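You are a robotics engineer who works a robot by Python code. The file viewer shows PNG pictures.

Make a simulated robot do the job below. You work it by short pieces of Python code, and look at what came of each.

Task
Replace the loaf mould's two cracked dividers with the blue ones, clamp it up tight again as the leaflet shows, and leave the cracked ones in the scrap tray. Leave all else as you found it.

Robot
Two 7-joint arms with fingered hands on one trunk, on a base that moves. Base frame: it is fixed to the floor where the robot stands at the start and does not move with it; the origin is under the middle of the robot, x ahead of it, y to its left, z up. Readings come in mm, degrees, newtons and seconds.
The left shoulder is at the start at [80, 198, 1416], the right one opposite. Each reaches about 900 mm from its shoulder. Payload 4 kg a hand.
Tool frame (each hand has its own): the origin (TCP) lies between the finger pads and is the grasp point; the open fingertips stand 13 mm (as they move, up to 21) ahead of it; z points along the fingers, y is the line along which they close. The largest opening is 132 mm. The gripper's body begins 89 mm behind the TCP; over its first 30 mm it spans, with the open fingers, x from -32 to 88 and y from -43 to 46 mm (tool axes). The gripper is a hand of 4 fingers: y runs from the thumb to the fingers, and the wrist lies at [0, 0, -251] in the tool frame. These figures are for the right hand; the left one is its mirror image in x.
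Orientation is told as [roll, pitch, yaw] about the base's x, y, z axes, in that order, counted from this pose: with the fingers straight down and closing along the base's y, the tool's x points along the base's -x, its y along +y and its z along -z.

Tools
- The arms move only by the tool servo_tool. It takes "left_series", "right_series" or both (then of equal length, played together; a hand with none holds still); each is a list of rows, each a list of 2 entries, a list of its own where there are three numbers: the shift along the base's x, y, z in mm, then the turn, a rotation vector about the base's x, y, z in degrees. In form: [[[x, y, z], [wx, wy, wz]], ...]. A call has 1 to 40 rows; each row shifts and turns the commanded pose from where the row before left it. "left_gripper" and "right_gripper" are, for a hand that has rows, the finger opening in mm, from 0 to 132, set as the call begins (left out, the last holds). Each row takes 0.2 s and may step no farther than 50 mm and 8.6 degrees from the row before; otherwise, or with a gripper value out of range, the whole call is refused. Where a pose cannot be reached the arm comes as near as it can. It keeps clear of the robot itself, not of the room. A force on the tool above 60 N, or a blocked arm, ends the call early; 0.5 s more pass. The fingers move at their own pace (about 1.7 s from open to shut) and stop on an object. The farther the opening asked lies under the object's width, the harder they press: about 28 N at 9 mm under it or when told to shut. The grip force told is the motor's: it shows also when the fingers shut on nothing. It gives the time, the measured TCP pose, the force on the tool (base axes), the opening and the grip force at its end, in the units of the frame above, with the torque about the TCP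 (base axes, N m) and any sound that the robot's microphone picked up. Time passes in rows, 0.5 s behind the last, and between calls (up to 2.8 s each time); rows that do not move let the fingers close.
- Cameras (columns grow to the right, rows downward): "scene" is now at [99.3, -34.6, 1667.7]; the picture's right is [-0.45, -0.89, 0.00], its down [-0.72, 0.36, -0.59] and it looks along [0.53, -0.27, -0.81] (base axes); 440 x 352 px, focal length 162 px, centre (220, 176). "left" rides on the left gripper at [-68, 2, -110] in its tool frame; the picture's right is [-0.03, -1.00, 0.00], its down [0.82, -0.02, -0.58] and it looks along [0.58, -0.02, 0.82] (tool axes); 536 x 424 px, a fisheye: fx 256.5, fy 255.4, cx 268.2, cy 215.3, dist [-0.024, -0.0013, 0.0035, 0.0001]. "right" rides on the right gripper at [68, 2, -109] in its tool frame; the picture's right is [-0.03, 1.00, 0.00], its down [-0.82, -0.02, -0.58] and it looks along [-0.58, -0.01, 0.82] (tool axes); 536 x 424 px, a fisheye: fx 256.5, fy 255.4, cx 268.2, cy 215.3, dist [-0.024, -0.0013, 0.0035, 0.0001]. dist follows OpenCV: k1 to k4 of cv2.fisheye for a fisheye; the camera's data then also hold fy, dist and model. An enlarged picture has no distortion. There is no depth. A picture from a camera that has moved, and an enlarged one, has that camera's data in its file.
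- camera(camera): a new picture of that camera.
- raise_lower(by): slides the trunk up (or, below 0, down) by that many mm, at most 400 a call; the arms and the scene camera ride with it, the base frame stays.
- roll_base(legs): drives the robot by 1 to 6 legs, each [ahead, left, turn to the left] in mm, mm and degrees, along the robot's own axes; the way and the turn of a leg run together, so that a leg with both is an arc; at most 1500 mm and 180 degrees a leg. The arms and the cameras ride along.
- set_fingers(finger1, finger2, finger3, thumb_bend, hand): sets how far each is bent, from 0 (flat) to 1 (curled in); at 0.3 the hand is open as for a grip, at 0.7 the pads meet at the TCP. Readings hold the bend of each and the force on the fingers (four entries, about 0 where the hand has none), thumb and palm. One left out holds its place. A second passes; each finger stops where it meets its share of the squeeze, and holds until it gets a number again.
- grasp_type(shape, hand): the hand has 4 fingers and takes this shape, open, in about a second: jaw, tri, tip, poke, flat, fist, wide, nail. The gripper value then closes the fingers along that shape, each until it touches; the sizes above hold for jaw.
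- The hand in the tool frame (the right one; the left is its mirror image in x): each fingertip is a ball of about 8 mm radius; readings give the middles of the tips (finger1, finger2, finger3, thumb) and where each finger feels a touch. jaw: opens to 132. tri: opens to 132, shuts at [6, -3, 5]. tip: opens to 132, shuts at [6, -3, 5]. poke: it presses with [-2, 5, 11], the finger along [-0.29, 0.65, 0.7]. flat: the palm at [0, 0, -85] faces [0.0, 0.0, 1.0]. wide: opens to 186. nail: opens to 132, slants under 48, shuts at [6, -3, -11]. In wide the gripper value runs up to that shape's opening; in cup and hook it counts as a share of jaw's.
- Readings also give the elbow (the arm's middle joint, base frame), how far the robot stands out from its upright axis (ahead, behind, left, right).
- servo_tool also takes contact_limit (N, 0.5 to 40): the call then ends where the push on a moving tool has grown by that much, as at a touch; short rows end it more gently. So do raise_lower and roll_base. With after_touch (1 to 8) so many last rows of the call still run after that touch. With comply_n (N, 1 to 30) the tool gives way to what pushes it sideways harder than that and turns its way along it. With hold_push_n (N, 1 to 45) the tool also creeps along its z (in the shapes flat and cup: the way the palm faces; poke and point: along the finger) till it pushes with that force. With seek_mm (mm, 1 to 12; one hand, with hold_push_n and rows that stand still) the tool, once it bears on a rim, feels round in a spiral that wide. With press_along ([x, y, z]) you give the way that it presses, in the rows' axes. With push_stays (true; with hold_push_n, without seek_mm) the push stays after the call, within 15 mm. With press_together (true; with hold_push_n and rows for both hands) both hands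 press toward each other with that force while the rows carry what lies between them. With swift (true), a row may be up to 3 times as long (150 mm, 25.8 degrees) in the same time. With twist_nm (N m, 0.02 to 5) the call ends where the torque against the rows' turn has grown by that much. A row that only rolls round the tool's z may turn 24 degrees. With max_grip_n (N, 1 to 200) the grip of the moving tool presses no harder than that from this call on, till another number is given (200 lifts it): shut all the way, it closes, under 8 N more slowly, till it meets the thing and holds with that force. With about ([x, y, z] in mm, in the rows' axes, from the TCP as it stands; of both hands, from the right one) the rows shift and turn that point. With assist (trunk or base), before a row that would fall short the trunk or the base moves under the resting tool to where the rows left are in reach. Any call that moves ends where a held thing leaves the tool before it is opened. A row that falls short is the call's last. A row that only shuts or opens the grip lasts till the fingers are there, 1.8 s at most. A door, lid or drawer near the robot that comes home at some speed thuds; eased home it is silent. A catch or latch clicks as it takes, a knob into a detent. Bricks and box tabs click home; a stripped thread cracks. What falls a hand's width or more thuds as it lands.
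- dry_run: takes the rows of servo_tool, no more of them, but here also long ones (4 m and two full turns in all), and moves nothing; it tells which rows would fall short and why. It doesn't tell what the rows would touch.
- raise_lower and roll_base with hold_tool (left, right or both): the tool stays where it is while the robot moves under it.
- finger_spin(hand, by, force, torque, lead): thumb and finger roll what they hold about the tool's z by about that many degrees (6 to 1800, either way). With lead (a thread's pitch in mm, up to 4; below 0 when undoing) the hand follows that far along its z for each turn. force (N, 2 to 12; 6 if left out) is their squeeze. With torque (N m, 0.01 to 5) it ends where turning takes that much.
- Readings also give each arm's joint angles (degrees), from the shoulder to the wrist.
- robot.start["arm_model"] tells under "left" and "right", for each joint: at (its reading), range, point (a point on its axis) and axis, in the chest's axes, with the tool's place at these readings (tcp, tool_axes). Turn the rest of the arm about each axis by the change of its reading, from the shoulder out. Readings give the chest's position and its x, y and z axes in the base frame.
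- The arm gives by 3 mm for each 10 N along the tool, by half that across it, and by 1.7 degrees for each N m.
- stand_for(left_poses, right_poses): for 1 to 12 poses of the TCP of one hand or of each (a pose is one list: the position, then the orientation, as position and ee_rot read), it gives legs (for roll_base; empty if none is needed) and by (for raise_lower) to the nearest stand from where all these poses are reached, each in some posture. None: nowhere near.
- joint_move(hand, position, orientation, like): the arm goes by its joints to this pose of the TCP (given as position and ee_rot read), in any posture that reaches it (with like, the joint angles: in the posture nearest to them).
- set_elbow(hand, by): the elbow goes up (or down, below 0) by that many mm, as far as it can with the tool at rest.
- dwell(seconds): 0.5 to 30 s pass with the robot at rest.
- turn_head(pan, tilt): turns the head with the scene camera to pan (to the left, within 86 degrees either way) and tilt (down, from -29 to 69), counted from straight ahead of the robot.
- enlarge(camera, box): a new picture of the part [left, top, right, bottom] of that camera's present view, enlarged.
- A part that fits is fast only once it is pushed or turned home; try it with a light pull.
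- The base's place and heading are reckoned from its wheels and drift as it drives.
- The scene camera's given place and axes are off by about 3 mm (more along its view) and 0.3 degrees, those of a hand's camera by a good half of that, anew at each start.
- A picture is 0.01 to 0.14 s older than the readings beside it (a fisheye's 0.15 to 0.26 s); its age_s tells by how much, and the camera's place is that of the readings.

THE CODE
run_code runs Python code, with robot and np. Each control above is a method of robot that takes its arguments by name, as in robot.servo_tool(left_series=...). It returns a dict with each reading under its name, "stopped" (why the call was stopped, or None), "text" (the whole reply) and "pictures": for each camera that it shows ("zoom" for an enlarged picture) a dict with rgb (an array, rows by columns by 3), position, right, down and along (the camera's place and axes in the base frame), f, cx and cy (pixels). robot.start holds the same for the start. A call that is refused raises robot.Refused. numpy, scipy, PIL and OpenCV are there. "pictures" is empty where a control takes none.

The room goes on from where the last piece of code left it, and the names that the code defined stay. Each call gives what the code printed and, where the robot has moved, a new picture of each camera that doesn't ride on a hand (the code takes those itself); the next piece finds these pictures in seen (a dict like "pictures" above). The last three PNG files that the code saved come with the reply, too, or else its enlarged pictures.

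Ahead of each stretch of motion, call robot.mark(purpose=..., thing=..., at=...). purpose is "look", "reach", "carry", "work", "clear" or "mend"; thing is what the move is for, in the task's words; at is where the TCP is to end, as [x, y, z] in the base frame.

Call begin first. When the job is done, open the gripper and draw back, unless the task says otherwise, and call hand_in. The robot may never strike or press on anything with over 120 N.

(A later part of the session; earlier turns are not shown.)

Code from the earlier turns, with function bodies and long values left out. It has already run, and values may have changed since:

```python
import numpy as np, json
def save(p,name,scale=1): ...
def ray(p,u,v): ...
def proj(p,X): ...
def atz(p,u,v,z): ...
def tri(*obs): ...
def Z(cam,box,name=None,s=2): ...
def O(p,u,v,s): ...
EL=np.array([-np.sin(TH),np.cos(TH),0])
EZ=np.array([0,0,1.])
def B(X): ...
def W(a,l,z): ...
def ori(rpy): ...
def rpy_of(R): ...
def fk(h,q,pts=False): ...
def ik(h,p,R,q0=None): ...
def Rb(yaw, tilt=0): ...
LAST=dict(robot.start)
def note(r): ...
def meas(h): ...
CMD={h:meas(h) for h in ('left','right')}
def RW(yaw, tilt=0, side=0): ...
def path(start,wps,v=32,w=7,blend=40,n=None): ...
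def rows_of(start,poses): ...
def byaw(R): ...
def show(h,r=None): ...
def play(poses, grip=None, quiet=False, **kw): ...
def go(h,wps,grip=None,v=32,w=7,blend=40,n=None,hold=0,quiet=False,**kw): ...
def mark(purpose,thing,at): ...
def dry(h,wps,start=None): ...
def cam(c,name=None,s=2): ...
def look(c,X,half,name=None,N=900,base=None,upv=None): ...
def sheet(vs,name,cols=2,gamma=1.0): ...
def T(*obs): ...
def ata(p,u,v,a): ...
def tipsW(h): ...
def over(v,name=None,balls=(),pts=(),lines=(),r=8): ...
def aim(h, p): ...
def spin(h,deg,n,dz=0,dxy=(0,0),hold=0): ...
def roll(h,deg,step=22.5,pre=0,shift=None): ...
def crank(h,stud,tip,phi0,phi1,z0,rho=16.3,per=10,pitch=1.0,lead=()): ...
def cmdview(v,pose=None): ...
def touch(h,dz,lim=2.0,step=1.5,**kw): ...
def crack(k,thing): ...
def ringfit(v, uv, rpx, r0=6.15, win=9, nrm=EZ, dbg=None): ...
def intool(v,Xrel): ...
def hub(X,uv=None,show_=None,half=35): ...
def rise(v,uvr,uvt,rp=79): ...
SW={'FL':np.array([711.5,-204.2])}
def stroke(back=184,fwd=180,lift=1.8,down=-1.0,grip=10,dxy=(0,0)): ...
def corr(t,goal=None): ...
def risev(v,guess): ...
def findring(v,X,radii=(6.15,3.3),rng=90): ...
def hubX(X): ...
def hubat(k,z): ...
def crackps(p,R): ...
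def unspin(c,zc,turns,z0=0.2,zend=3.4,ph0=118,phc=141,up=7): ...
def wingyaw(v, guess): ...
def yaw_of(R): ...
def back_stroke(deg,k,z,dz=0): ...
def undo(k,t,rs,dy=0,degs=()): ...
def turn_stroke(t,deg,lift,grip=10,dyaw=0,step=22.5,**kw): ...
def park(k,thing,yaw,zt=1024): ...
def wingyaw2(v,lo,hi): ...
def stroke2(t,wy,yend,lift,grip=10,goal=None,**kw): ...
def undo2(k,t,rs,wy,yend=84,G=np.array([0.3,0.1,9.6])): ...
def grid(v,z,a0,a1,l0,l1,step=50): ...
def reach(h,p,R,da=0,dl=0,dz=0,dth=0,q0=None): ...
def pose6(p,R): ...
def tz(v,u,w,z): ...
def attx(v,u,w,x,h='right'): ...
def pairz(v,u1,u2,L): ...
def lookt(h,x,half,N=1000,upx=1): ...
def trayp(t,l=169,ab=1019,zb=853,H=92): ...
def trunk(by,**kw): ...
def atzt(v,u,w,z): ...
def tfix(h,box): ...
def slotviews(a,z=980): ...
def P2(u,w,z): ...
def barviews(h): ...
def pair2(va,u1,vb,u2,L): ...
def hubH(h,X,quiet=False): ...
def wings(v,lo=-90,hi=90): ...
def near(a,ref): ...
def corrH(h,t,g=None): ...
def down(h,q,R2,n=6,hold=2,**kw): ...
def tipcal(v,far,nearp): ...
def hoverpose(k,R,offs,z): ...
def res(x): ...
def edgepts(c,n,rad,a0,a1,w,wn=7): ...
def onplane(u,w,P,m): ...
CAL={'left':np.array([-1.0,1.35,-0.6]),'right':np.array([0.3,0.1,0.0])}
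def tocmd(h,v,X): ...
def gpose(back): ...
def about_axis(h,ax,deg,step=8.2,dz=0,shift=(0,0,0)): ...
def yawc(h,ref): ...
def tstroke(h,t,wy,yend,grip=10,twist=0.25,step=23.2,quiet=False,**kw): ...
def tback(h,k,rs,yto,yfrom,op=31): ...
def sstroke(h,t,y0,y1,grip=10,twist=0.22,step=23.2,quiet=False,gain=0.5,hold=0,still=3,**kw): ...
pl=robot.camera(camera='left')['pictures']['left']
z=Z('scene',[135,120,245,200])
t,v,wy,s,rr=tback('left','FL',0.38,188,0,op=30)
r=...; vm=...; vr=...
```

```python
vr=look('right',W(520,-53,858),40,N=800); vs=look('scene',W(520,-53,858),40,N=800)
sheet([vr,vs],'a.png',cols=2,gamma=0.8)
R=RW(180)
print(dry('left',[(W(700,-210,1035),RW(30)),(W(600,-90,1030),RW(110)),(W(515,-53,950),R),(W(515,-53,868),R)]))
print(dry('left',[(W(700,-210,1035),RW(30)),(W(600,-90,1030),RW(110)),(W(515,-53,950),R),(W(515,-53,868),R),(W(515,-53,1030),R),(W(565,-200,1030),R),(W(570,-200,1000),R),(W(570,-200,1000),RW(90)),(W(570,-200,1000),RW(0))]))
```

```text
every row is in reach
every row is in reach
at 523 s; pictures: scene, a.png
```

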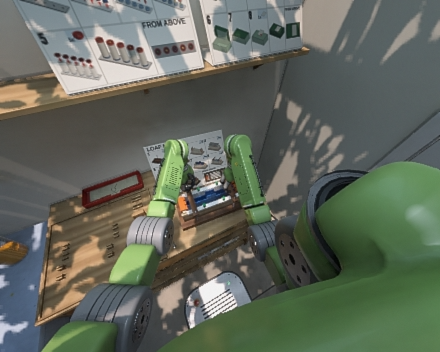

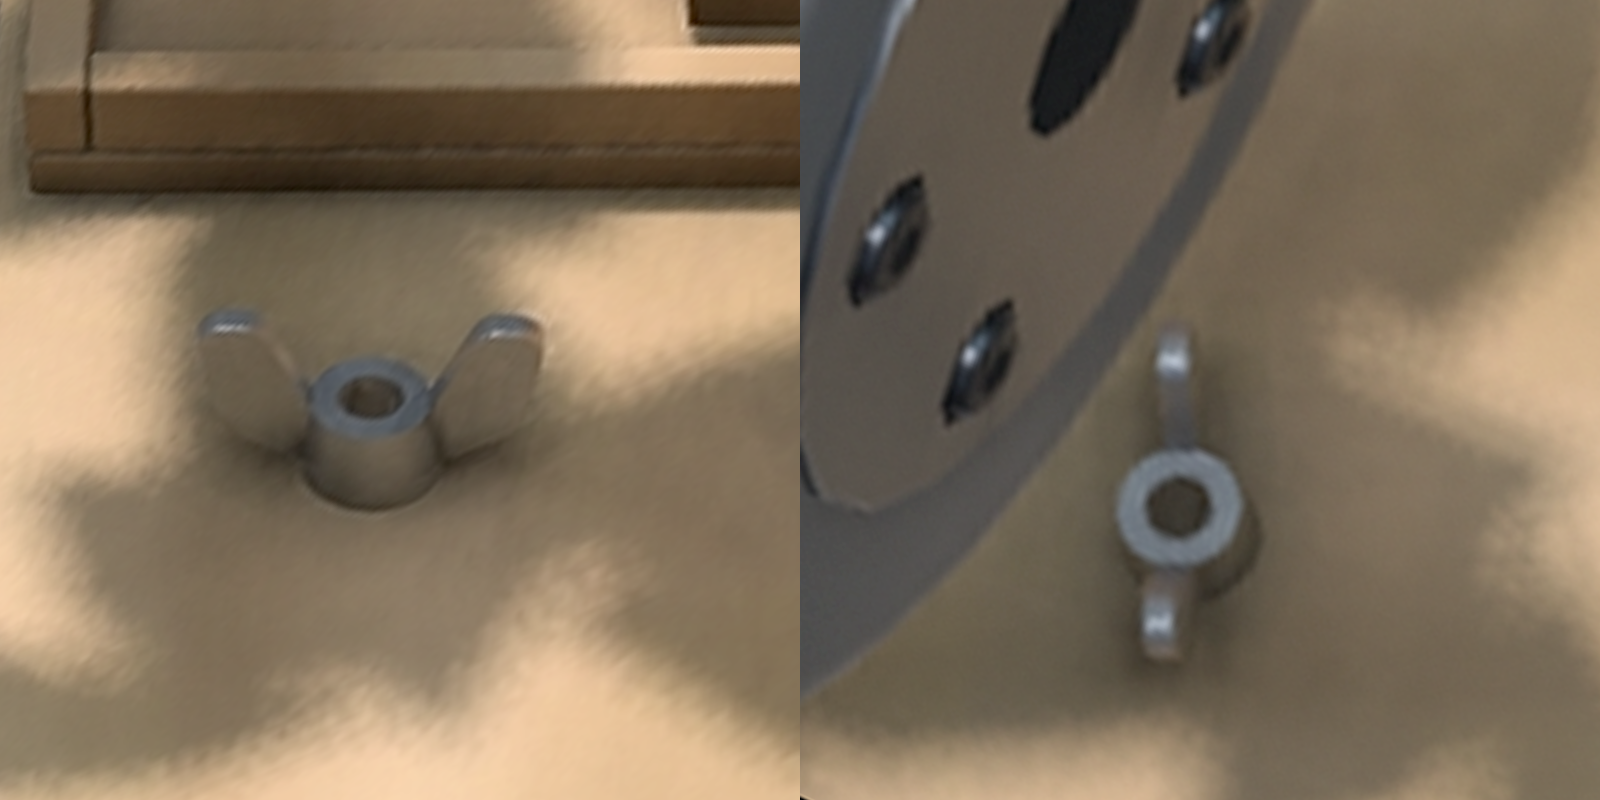

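```python
X=atz(vr,371,397,858.8); print(B(X))
p,R=CMD['left']
hv=W(510.5,-53,884)
ps=[(p,R)]+path((p,R),[(p+EZ*32,RW(36)),(W(600,-85,1022),RW(115)),(W(512,-53,965),RW(178)),(hv,RW(180))],v=34,w=17,blend=35)
ps+=[ps[-1]]*3
rows=rows_of(CMD['left'],ps); print(len(rows),max(np.linalg.norm(r_[0]) for r_ in rows),max(np.linalg.norm(r_[1]) for r_ in rows)); print([B(q[0]).round().tolist() for q in ps])
print(dry('left',ps))
```

```text
[517.14 -53.47 858.8 ]
18 33.51844788111059 16.759223984785862
[[705.0, -214.0, 999.0], [705.0, -214.0, 1012.0], [699.0, -207.0, 1029.0], [680.0, -183.0, 1029.0], [659.0, -157.0, 1027.0], [638.0, -131.0, 1025.0], [617.0, -106.0, 1023.0], [594.0, -86.0, 1016.0], [570.0, -74.0, 1003.0], [547.0, -66.0, 988.0], [527.0, -58.0, 972.0], [513.0, -54.0, 947.0], [511.0, -53.0, 915.0], [511.0, -53.0, 894.0], [510.0, -53.0, 884.0], [510.0, -53.0, 884.0], [510.0, -53.0, 884.0], [510.0, -53.0, 884.0]]
every row is in reach
at 523 s; pictures: scene
```

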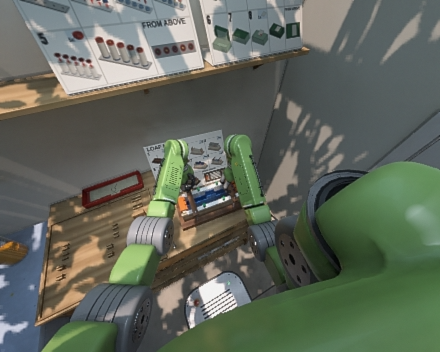

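```python
p,R=CMD['left']
ps=[(p,R),(p+EZ*8,R),(p+EZ*22,R)]
ps+=path(ps[-1],[(p+EZ*36+W(-8,10,0),RW(40)),(W(600,-85,1026),RW(115)),(W(512,-53,965),RW(178)),(hv,RW(180))],v=34,w=17,blend=35)
ps+=[ps[-1]]*3
mark('reach','second wing nut',hv)
r=play({'left':ps},{'left':24},swift=True)
t,v=hubH('left',W(517.1,-53.5,859.5)); print(wings(v,-30,30))
save(dict(rgb=v['ov']),'a.png') if False else sheet([v['ov']],'a.png',cols=1,gamma=0.8)
```

```text
left: t=527.6 B=[510.55 -52.69 888.1 ] rpy=[ -0.1   0.2 179.9] d=[0.05 0.31 4.1 ] F=[-0.01  1.52  0.3 ] M=[-0.02, 0.04, 0.04] w=23.8 g=0.0 ff=[0.0, 0.1, 0.0, 0.1, 0.1, 0.0]
hub in tool [ 5.86  1.74 25.65] inl 98 world [514.61 -54.2  860.11]
(-3.0, 35.1)
at 528 s; pictures: scene, a.png
```

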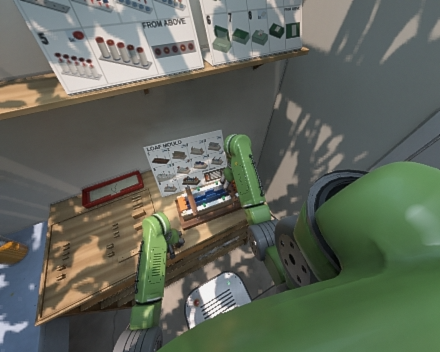

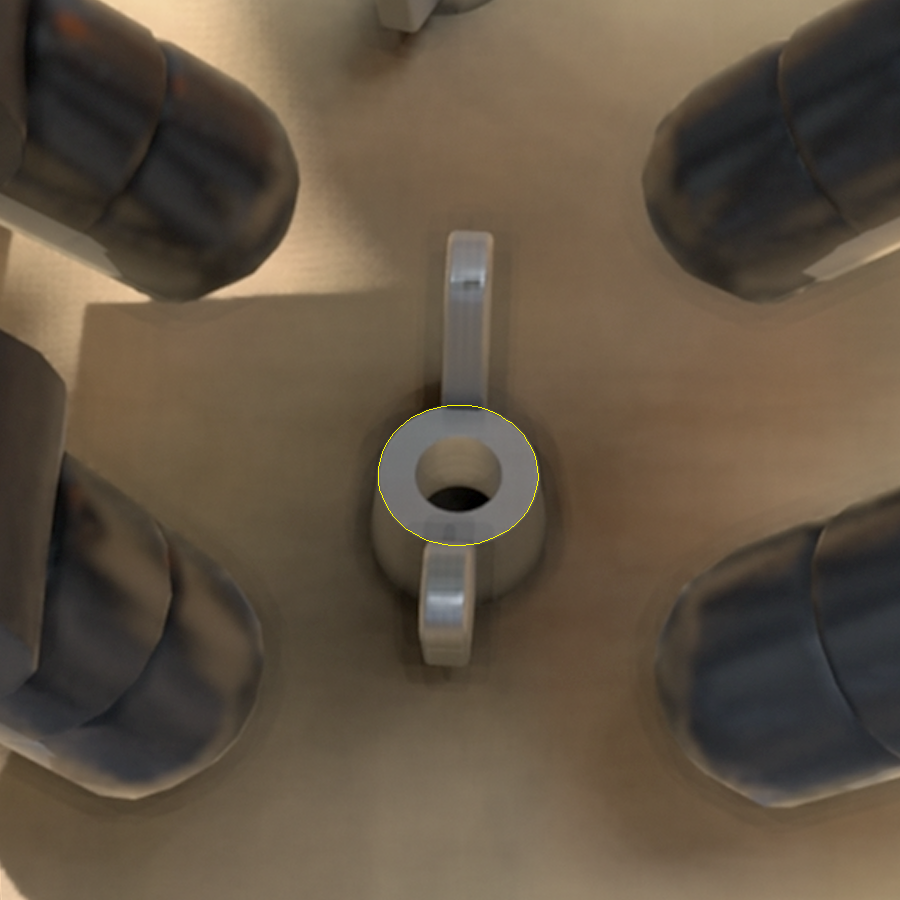

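```python
GP={'left':np.array([5.3,1.35,8.9]),'right':np.array([-6.0,0.1,9.3])}
q=corrH('left',t,GP['left'])
# turn about the hub by -3 deg
hub=q+CMD['left'][1]@(GP['left']-CAL['left']); R2=RW(177); q=hub-R2@(GP['left']-CAL['left'])
mark('reach','second wing nut',q)
r=down('left',q,R2,n=4,hold=2)
t,v=hubH('left',W(515,-54.2,860)); print(wings(v,-30,30))
sheet([v['ov']],'a.png',cols=1,gamma=0.8)
```

```text
left: t=528.7 B=[509.88 -53.64 870.7 ] rpy=[  0.1   0.1 177. ] d=[-1.19 -0.58  3.45] F=[-0.57  0.3  -0.5 ] M=[-0.03, -0.01, 0.06] w=23.8 g=0.1 ff=[0.0, 0.0, 0.0, 0.0, 0.0, 0.0]
hub in tool [4.51 0.18 9.3 ] inl 98 world [513.81 -52.91 859.72]
(-3.0, 36.8)
at 529 s; pictures: scene, a.png
```

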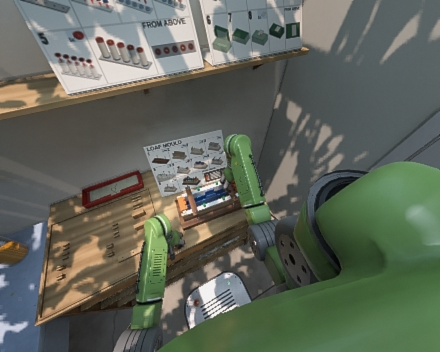

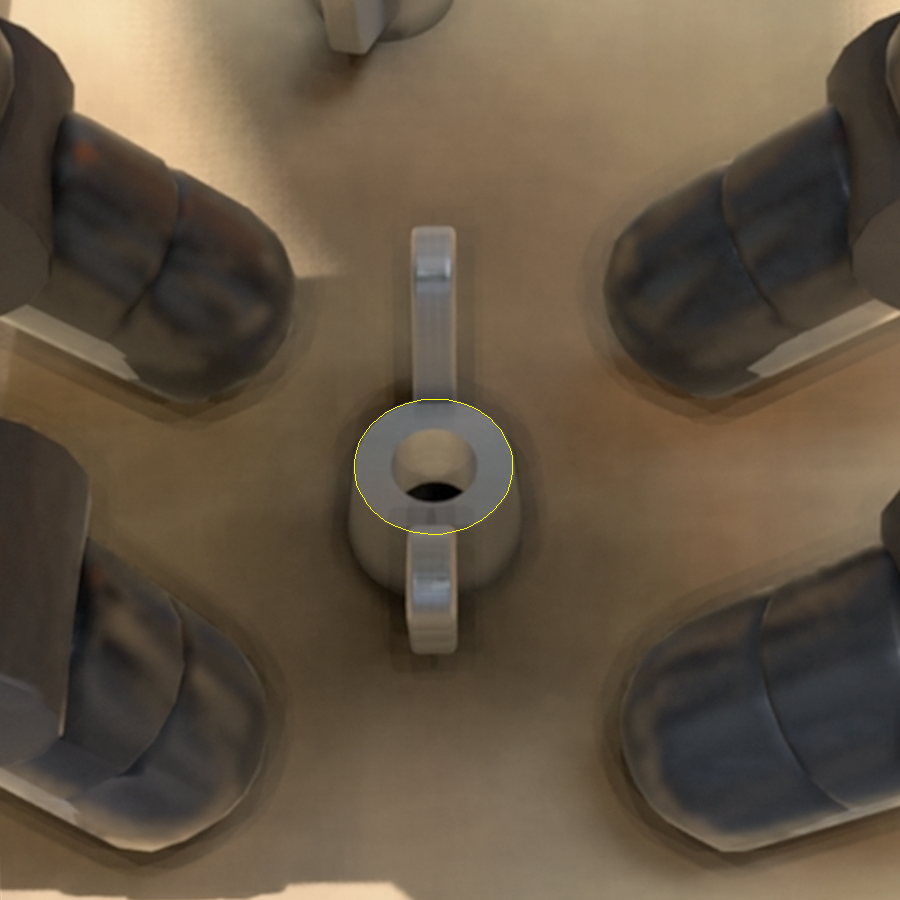

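```python
e=(t-GP['left'])*np.array([0.8,0.8,0.5]); q=CMD['left'][0]+CMD['left'][1]@e; R=CMD['left'][1]
r=play({'left':[(q,R)]*6},{'left':0},max_grip_n=7.5)
t,v=hubH('left',W(514.5,-53.5,860)); print(wings(v,-30,30))
vr=look('right',W(517,-53.5,859),25,N=900)
sheet([v['ov'],vr],'a.png',cols=2,gamma=0.8)
```

```text
left: t=530.8 B=[509.89 -53.41 870.7 ] rpy=[  0.1   0.1 177. ] d=[-0.6  -1.32  3.65] F=[ 0.35 -0.06 -0.4 ] M=[-0.0, -0.02, 0.0] w=0.1 g=7.7 ff=[0.0, 6.9, 6.8, 0.0, 0.1, 0.0]
hub in tool [5.78 2.51 7.81] inl 91 world [514.92 -54.98 861.22]
(-3.75, 23.3)
at 531 s; pictures: scene, a.png
```

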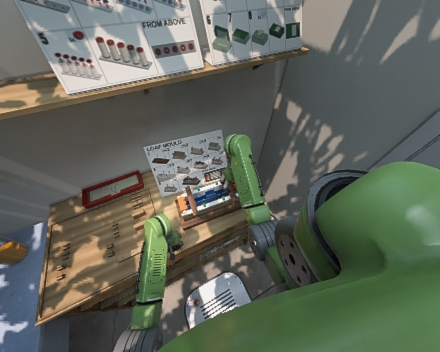

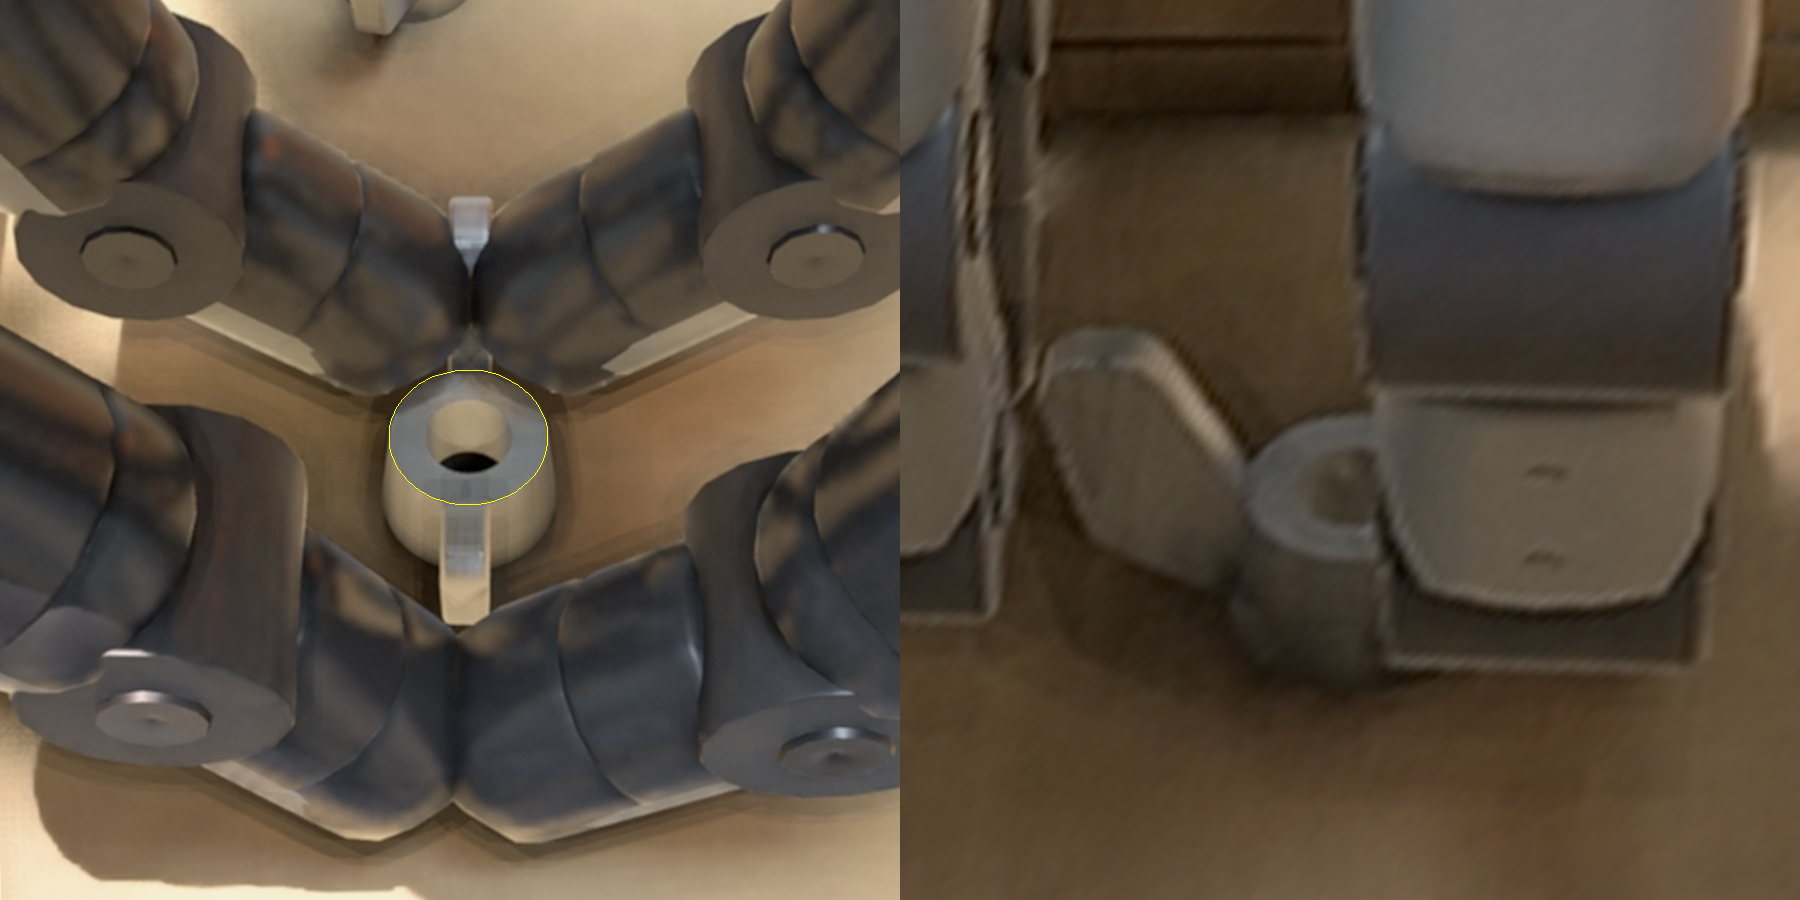

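```python
tpk=t.copy()
p,R=CMD['left']; R2=RW(180)
hp=hoverpose('NL',R2,(15,14),1016)[0]
ps=[(p+EZ*4,R),(p+EZ*14,R)]
ps+=path(ps[-1],[(p+W(3,0,125),R2),(W(540,-130,1030),R2),(hp,R2)],v=36,blend=40); ps+=[ps[-1]]*3
print([B(q[0]).round().tolist() for q in ps])
mark('carry','second wing nut to near-left stud',hp)
r=play({'left':ps})
p,R=meas('left')
t,v=hubH('left',p+R@(tpk+np.array([-1.7,-1,2.3]))); print(wings(v,-30,30))
vl=lookt('left',(8,6,15),26,N=900); vr=look('right',W(566,-194,997),28,N=900)
sheet([vl,vr],'a.png',cols=2,gamma=0.8)
```

```text
[[510.0, -52.0, 871.0], [510.0, -52.0, 881.0], [511.0, -52.0, 895.0], [512.0, -52.0, 922.0], [513.0, -52.0, 958.0], [517.0, -64.0, 991.0], [527.0, -91.0, 1011.0], [537.0, -123.0, 1024.0], [547.0, -155.0, 1024.0], [553.0, -176.0, 1019.0], [555.0, -186.0, 1016.0], [555.0, -186.0, 1016.0], [555.0, -186.0, 1016.0], [555.0, -186.0, 1016.0]]
left: t=533.7 B=[ 555.19 -186.7  1019.8 ] rpy=[  -0.2    0.  -179.9] d=[-0.21 -0.3   3.8 ] F=[ 0.42  0.29 -0.1 ] M=[0.0, -0.03, -0.01] w=0.1 g=7.5 ff=[0.0, 6.8, 6.7, 0.0, 0.0, 0.0]
hub in tool [5.96 3.56 8.28] inl 83 world [ 562.14 -190.58 1010.62]
(-1.5, 25.2)
at 534 s; pictures: scene, a.png
```

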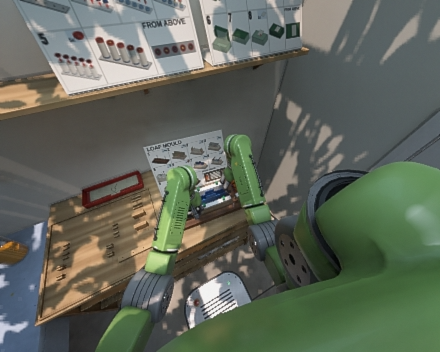

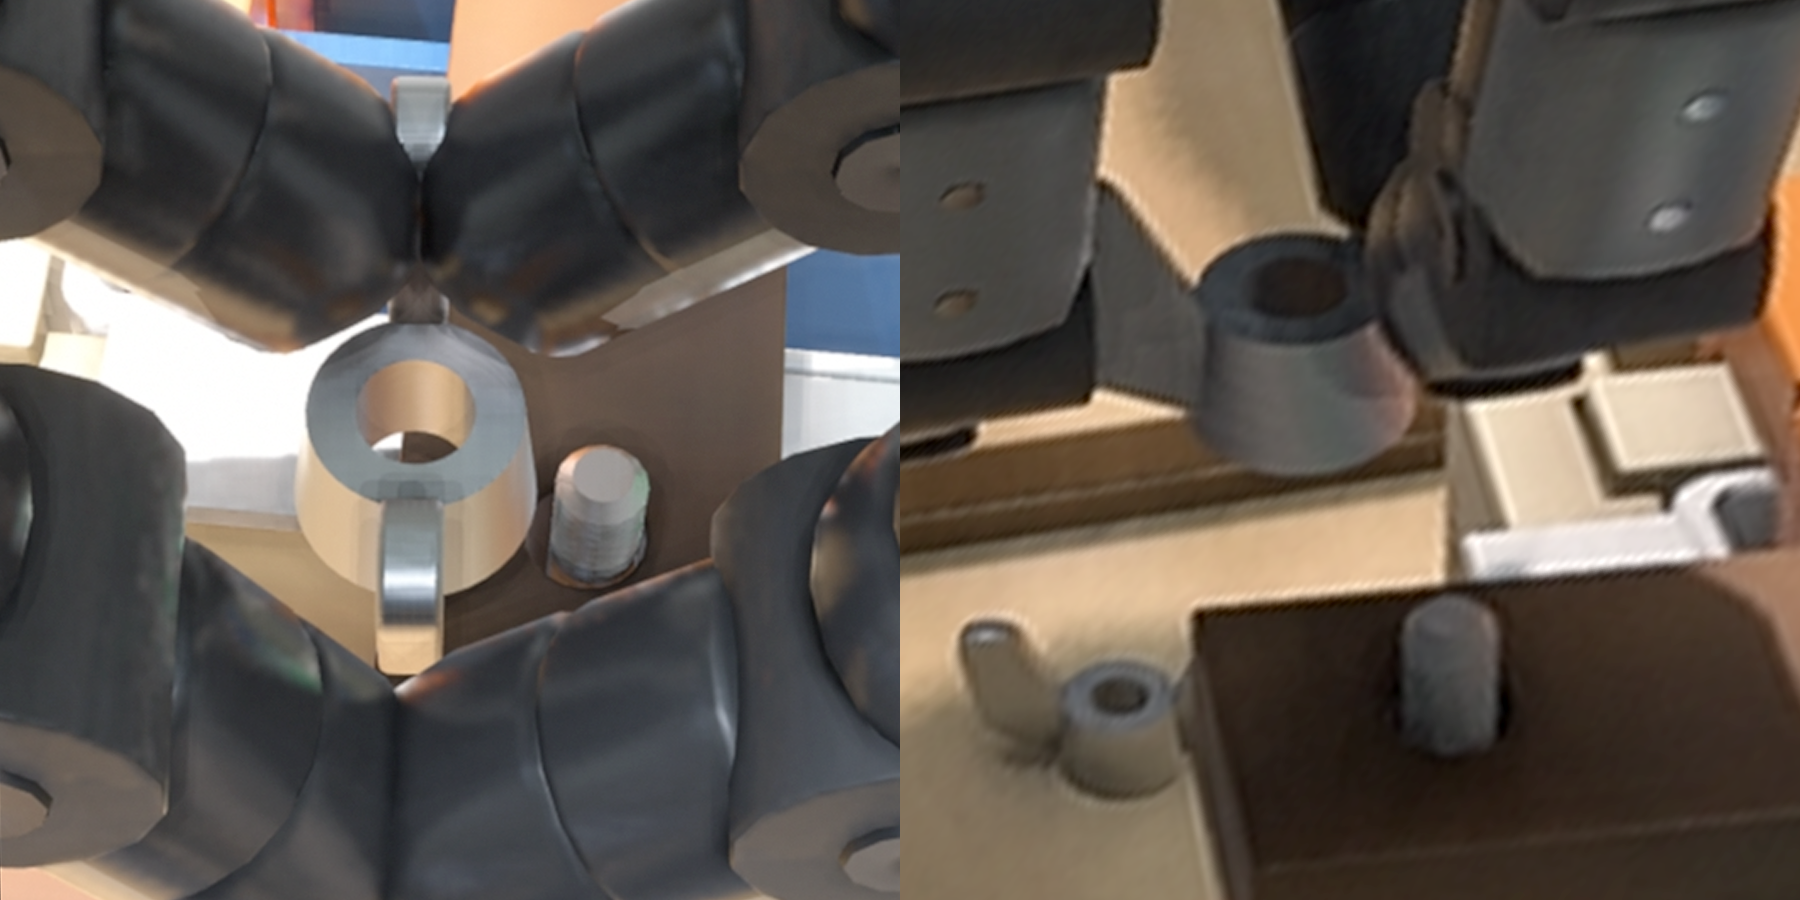

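```python
H,e1=tri((vl,416.5,411),(vr,400,287)); S,e2=tri((vl,603,475),(vr,550,618))
print(B(H),e1,B(S),e2,'delta',B(S-H))
ee=np.linspace(0,2*np.pi,60)
def circ(X,r_,n=EZ):
    e1_=np.cross(n,EL); e1_/=np.linalg.norm(e1_); e2_=np.cross(n,e1_); return [X+r_*(np.cos(a)*e1_+np.sin(a)*e2_) for a in ee]
def nutlines(v,H,S,uvH,uvS,n=EZ):
    def on(X,uv): o,d=ray(v,*uv); return o+d*((X-o)@d)
    h=on(H,uvH); L=[circ(h,6.15,n),circ(h,3.3,n),circ(h-9*n,7.2,n),circ(h-9*n,3.3,n)]
    if S is not None: s=on(S,uvS); L+=[circ(s,1.9),circ(s-1.1*EZ,3),circ(s-8.5*EZ,3)]
    return over(v,lines=L)
sheet([nutlines(vl,H,S,(416.5,411),(603,475)),nutlines(vr,H,S,(400,287),(550,618))],'a.png',gamma=0.7)
```

```text
[ 563.87 -190.7  1007.6 ] [0.1, 0.1] [ 570.2  -202.94  989.82] [0.3, 0.3] delta [  6.33 -12.23 -17.78]
at 534 s; pictures: a.png
```

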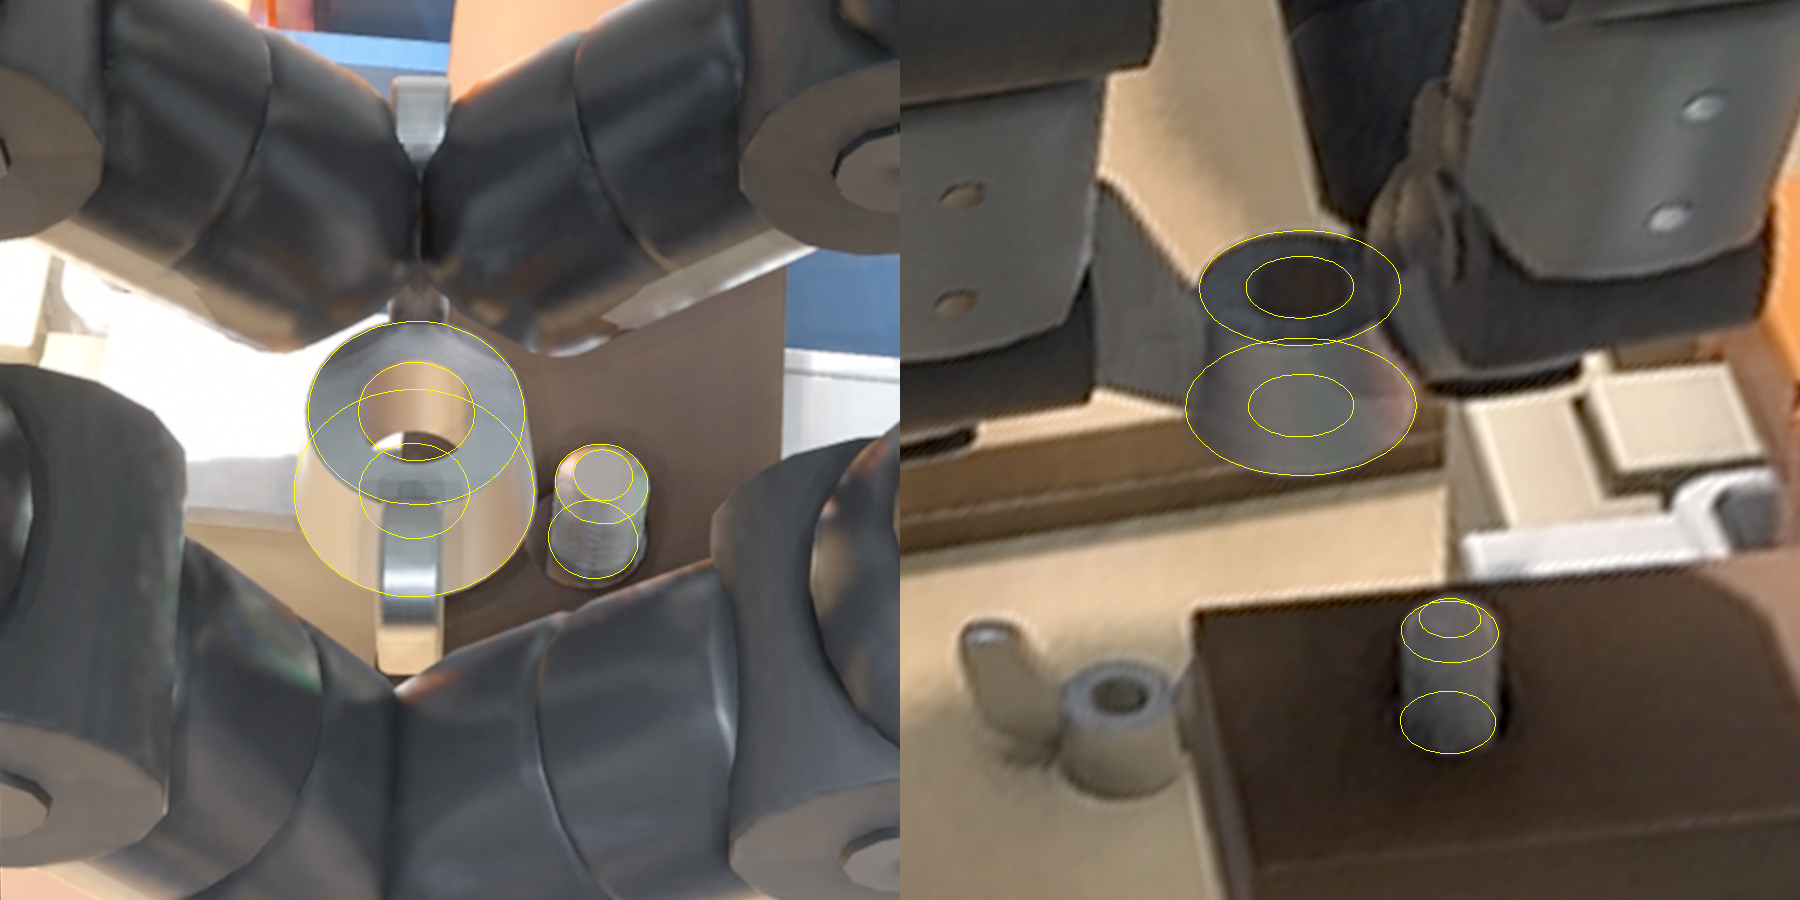

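```python
p,R=CMD['left']; dl=B(S-H); q=p+W(dl[0],dl[1],-7.3)
mark('carry','second wing nut to near-left stud',q-EZ*8.5)
ps=[(p+(q-p)*s,R) for s in (0.3,0.7,0.93,1,1,1)]
r=play({'left':ps})
vl=lookt('left',(6,3,13),18,N=900); vr=look('right',W(570,-203,993),20,N=900)
sheet([vl,vr],'a.png',cols=2,gamma=0.7)
print(proj(vl,S),proj(vr,S))
```

```text
left: t=535.2 B=[ 561.42 -199.26 1009.3 ] rpy=[  -0.2    0.  -179.9] d=[-0.31 -0.63  0.6 ] F=[-1.01 -0.44 -0.4 ] M=[-0.01, 0.02, 0.0] w=0.1 g=7.5 ff=[0.0, 6.8, 6.9, 0.0, 0.0, 0.0]
[466.28 471.91] [453.41 503.18]
at 535 s; pictures: scene, a.png
```

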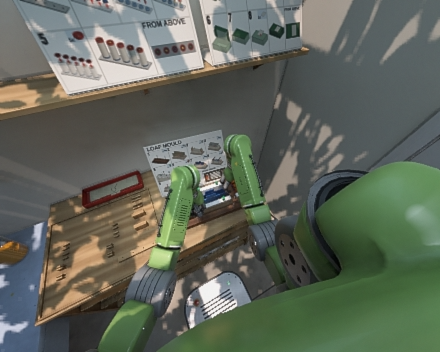

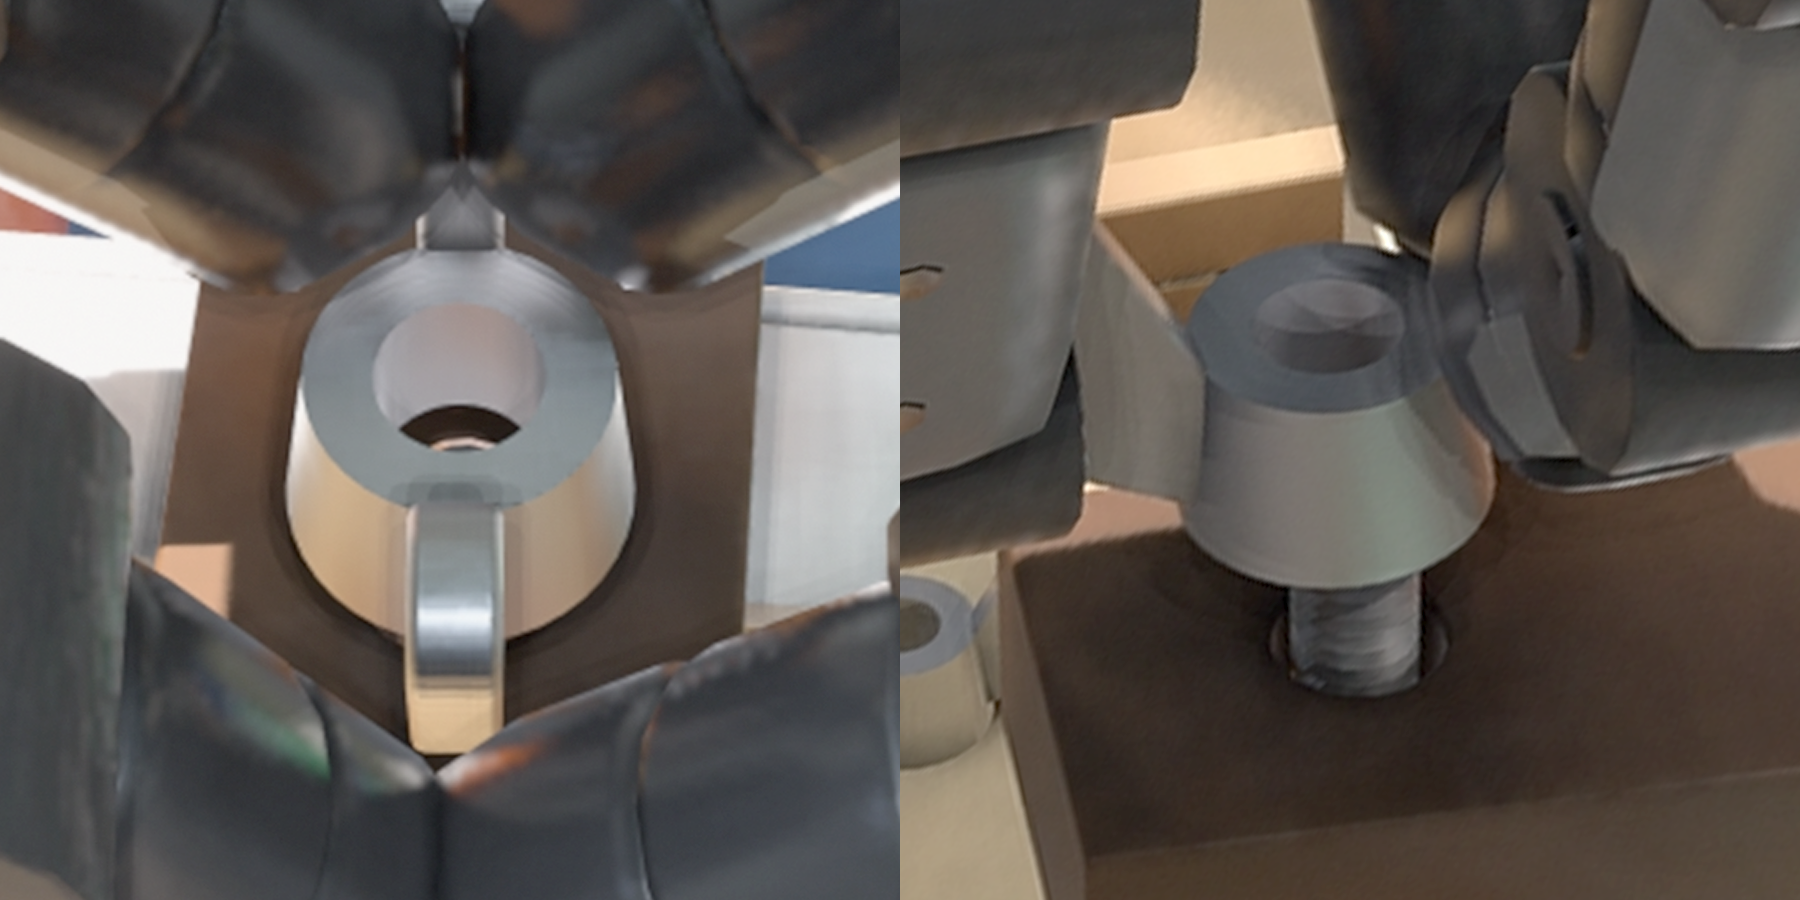

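```python
p,R=CMD['left']; q=p+W(0.85,-0.25,0)
ps=[(q-EZ*dz,R) for dz in (0,1.2,2.6,4,5.4,6.6,7.5)]
r=play({'left':ps+[ps[-1]]*2},contact_limit=2.5)
vl=lookt('left',(6,3,13),18,N=900); vr=look('right',W(570,-203,988),20,N=900)
sheet([vl,vr],'a.png',cols=2,gamma=0.7)
print(proj(vl,S),proj(vr,S))
```

```text
left: t=537.3 B=[ 564.12 -200.7  1004.2 ] rpy=[  -0.2    0.  -179.9] d=[ 1.54 -1.82  3.  ] F=[-1.44  0.79 -0.9 ] M=[0.03, 0.01, 0.03] w=0.1 g=7.5 ff=[0.1, 6.3, 7.2, 0.0, 0.0, 0.0]
[431.71 465.92] [453.46 416.14]
at 537 s; pictures: scene, a.png
```

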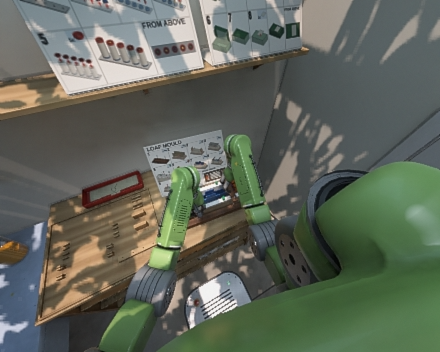

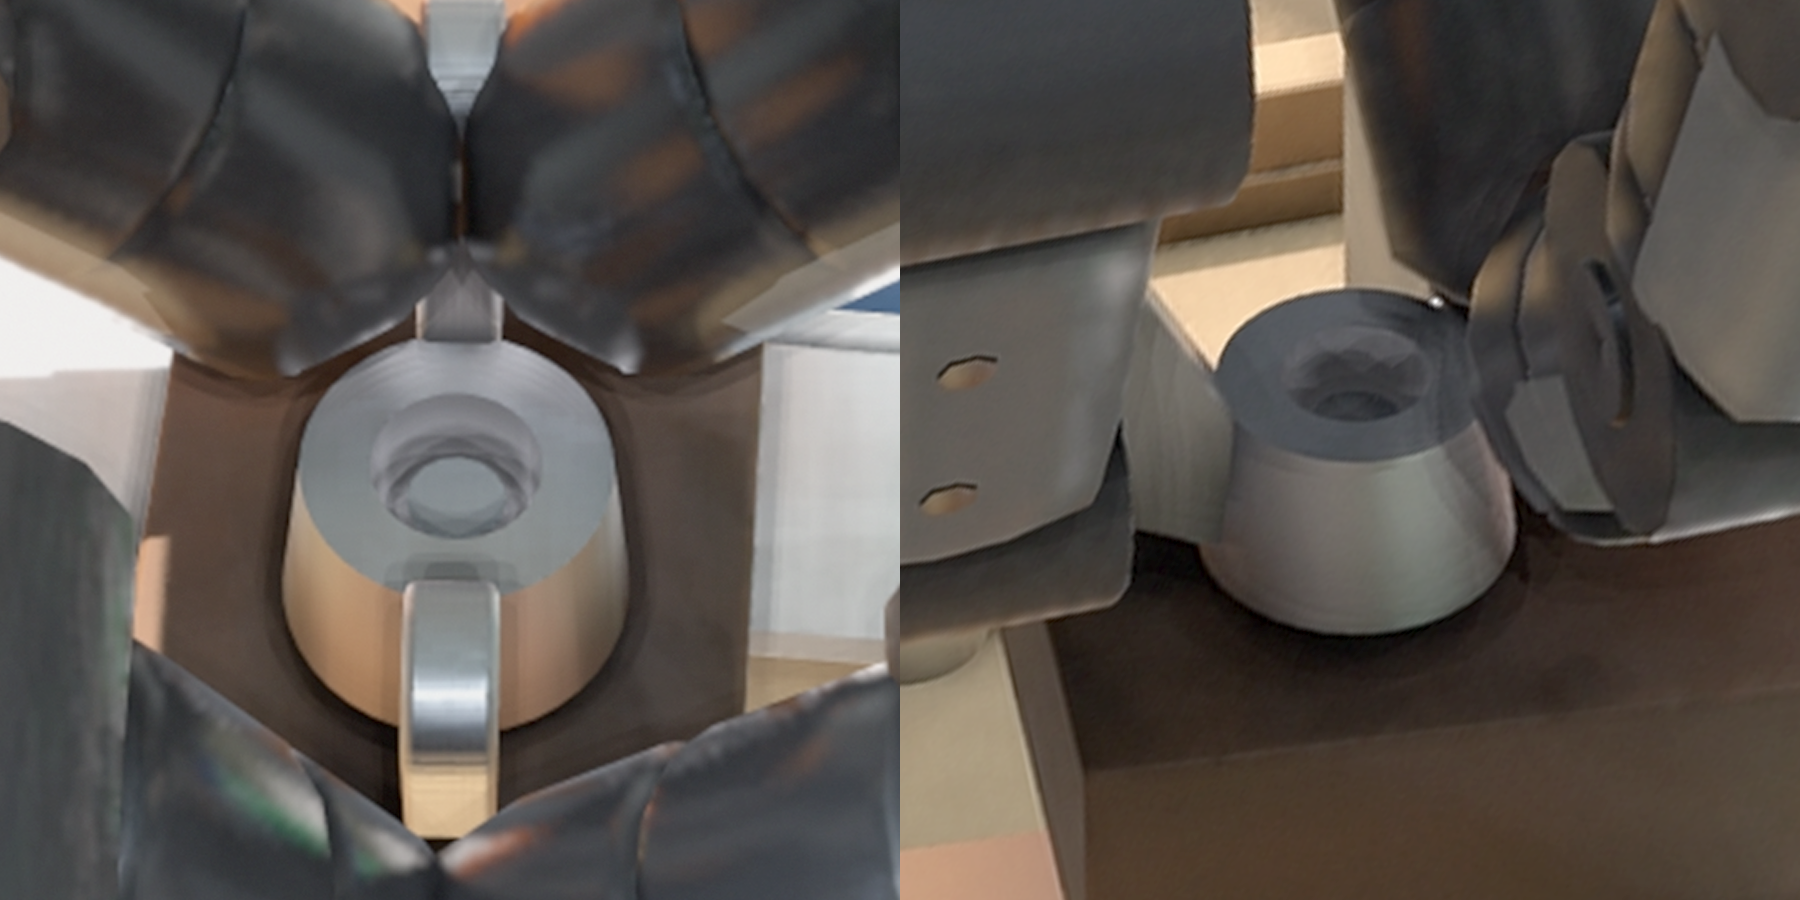

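```python
p,R=meas('left')
t,v=hubH('left',p+R@np.array([4.5,2.5,10.8])); print(risev(v,3.4))
p,R=CMD['left']; ax=p+R@(t-CAL['left']); print(B(ax))
ps=about_axis('left',ax,-112,step=16,dz=-0.9,shift=(-0.4,0.2,0))
mark('work','wing nut on near-left stud',ps[-1][0])
r=play({'left':ps+[ps[-1]]},swift=True,twist_nm=0.25)
print(LAST["left joints allow a turn about the tool's z of"],LAST['left_joint angles'])
vl=lookt('left',(6,3,10),18,N=900); vr=look('right',W(570,-203,988),20,N=900)
sheet([vl,vr],'a.png',cols=2,gamma=0.7)
```

```text
hub in tool [5.81 3.14 8.22] inl 90 world [ 567.75 -203.91  993.87]
(4.0, 93)
[ 569.39 -200.68  992.38]
left: t=539.3 B=[ 574.05 -194.21 1003.3 ] rpy=[-0.1  0.  67.8] d=[0.85 0.63 3.  ] F=[2.98 2.17 0.4 ] M=[-0.0, 0.01, 0.04] w=0.1 g=7.6 ff=[0.0, 6.4, 8.1, 0.1, 0.0, 0.0]
[150.0, -230.0] [-36.7, -8.9, 69.5, 43.6, 132.2, 130.9, -32.6]
at 539 s; pictures: scene, a.png
```

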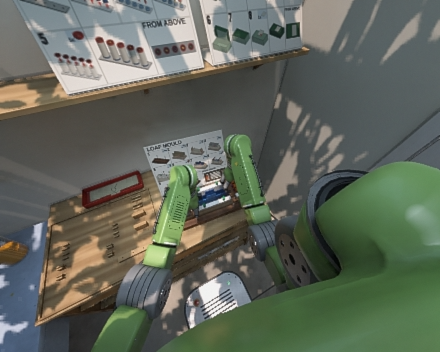

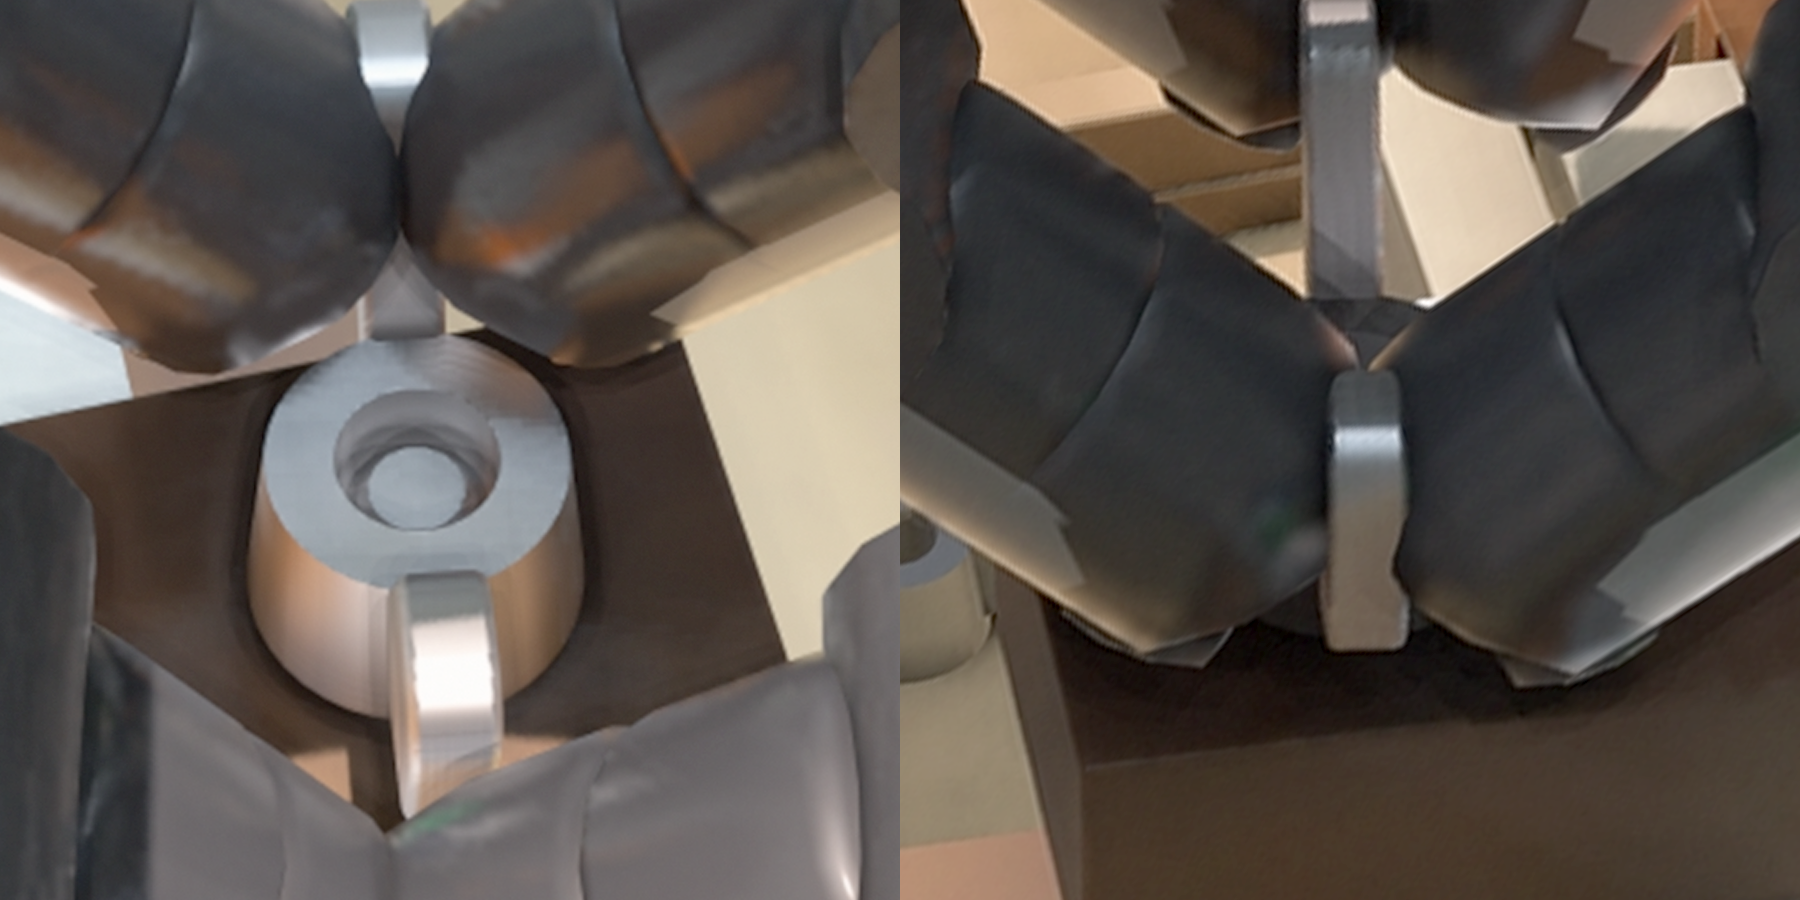

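```python
p,R=CMD['left']; q=W(570.7,-201.2,1001.2)
ps=[(p+W(1.2,0.9,0.2),R)]*2+[((p+q)/2+EZ*0.3,RW(72)),(q,RW(76))]
c=CMD['left']; CMD['left']=ps[-1]; ps+=roll('left',63,22); CMD['left']=c; ps+=[ps[-1]]*1
print(dry('left',ps+[(q,RW(50)),(q,RW(-49))]))
mark('work','wing nut on near-left stud',q)
r=play({'left':ps},{'left':30})
SW['NL']=np.array([569.8,-202.0])
t,v=hubH('left',W(*SW['NL'],993.3)); print(wings(v,45,100),risev(v,3.6))
vr=look('right',W(570,-203,988),25,N=900)
sheet([v['ov'],vr],'a.png',cols=2,gamma=0.7)
```

```text
every row is in reach
left: t=541.5 B=[ 570.26 -201.53 1003.2 ] rpy=[ -0.1   0.1 139. ] d=[-0.44 -0.33  2.  ] F=[-0.55 -1.    0.1 ] M=[-0.0, 0.01, 0.0] w=30.2 g=0.1 ff=[0.1, 0.0, 0.0, 0.0, 0.0, 0.1]
hub in tool [-2.95  1.68  9.67] inl 102 world [ 567.79 -200.93  991.95]
(71.25, 18.0) (3.71, 98)
at 542 s; pictures: scene, a.png
```

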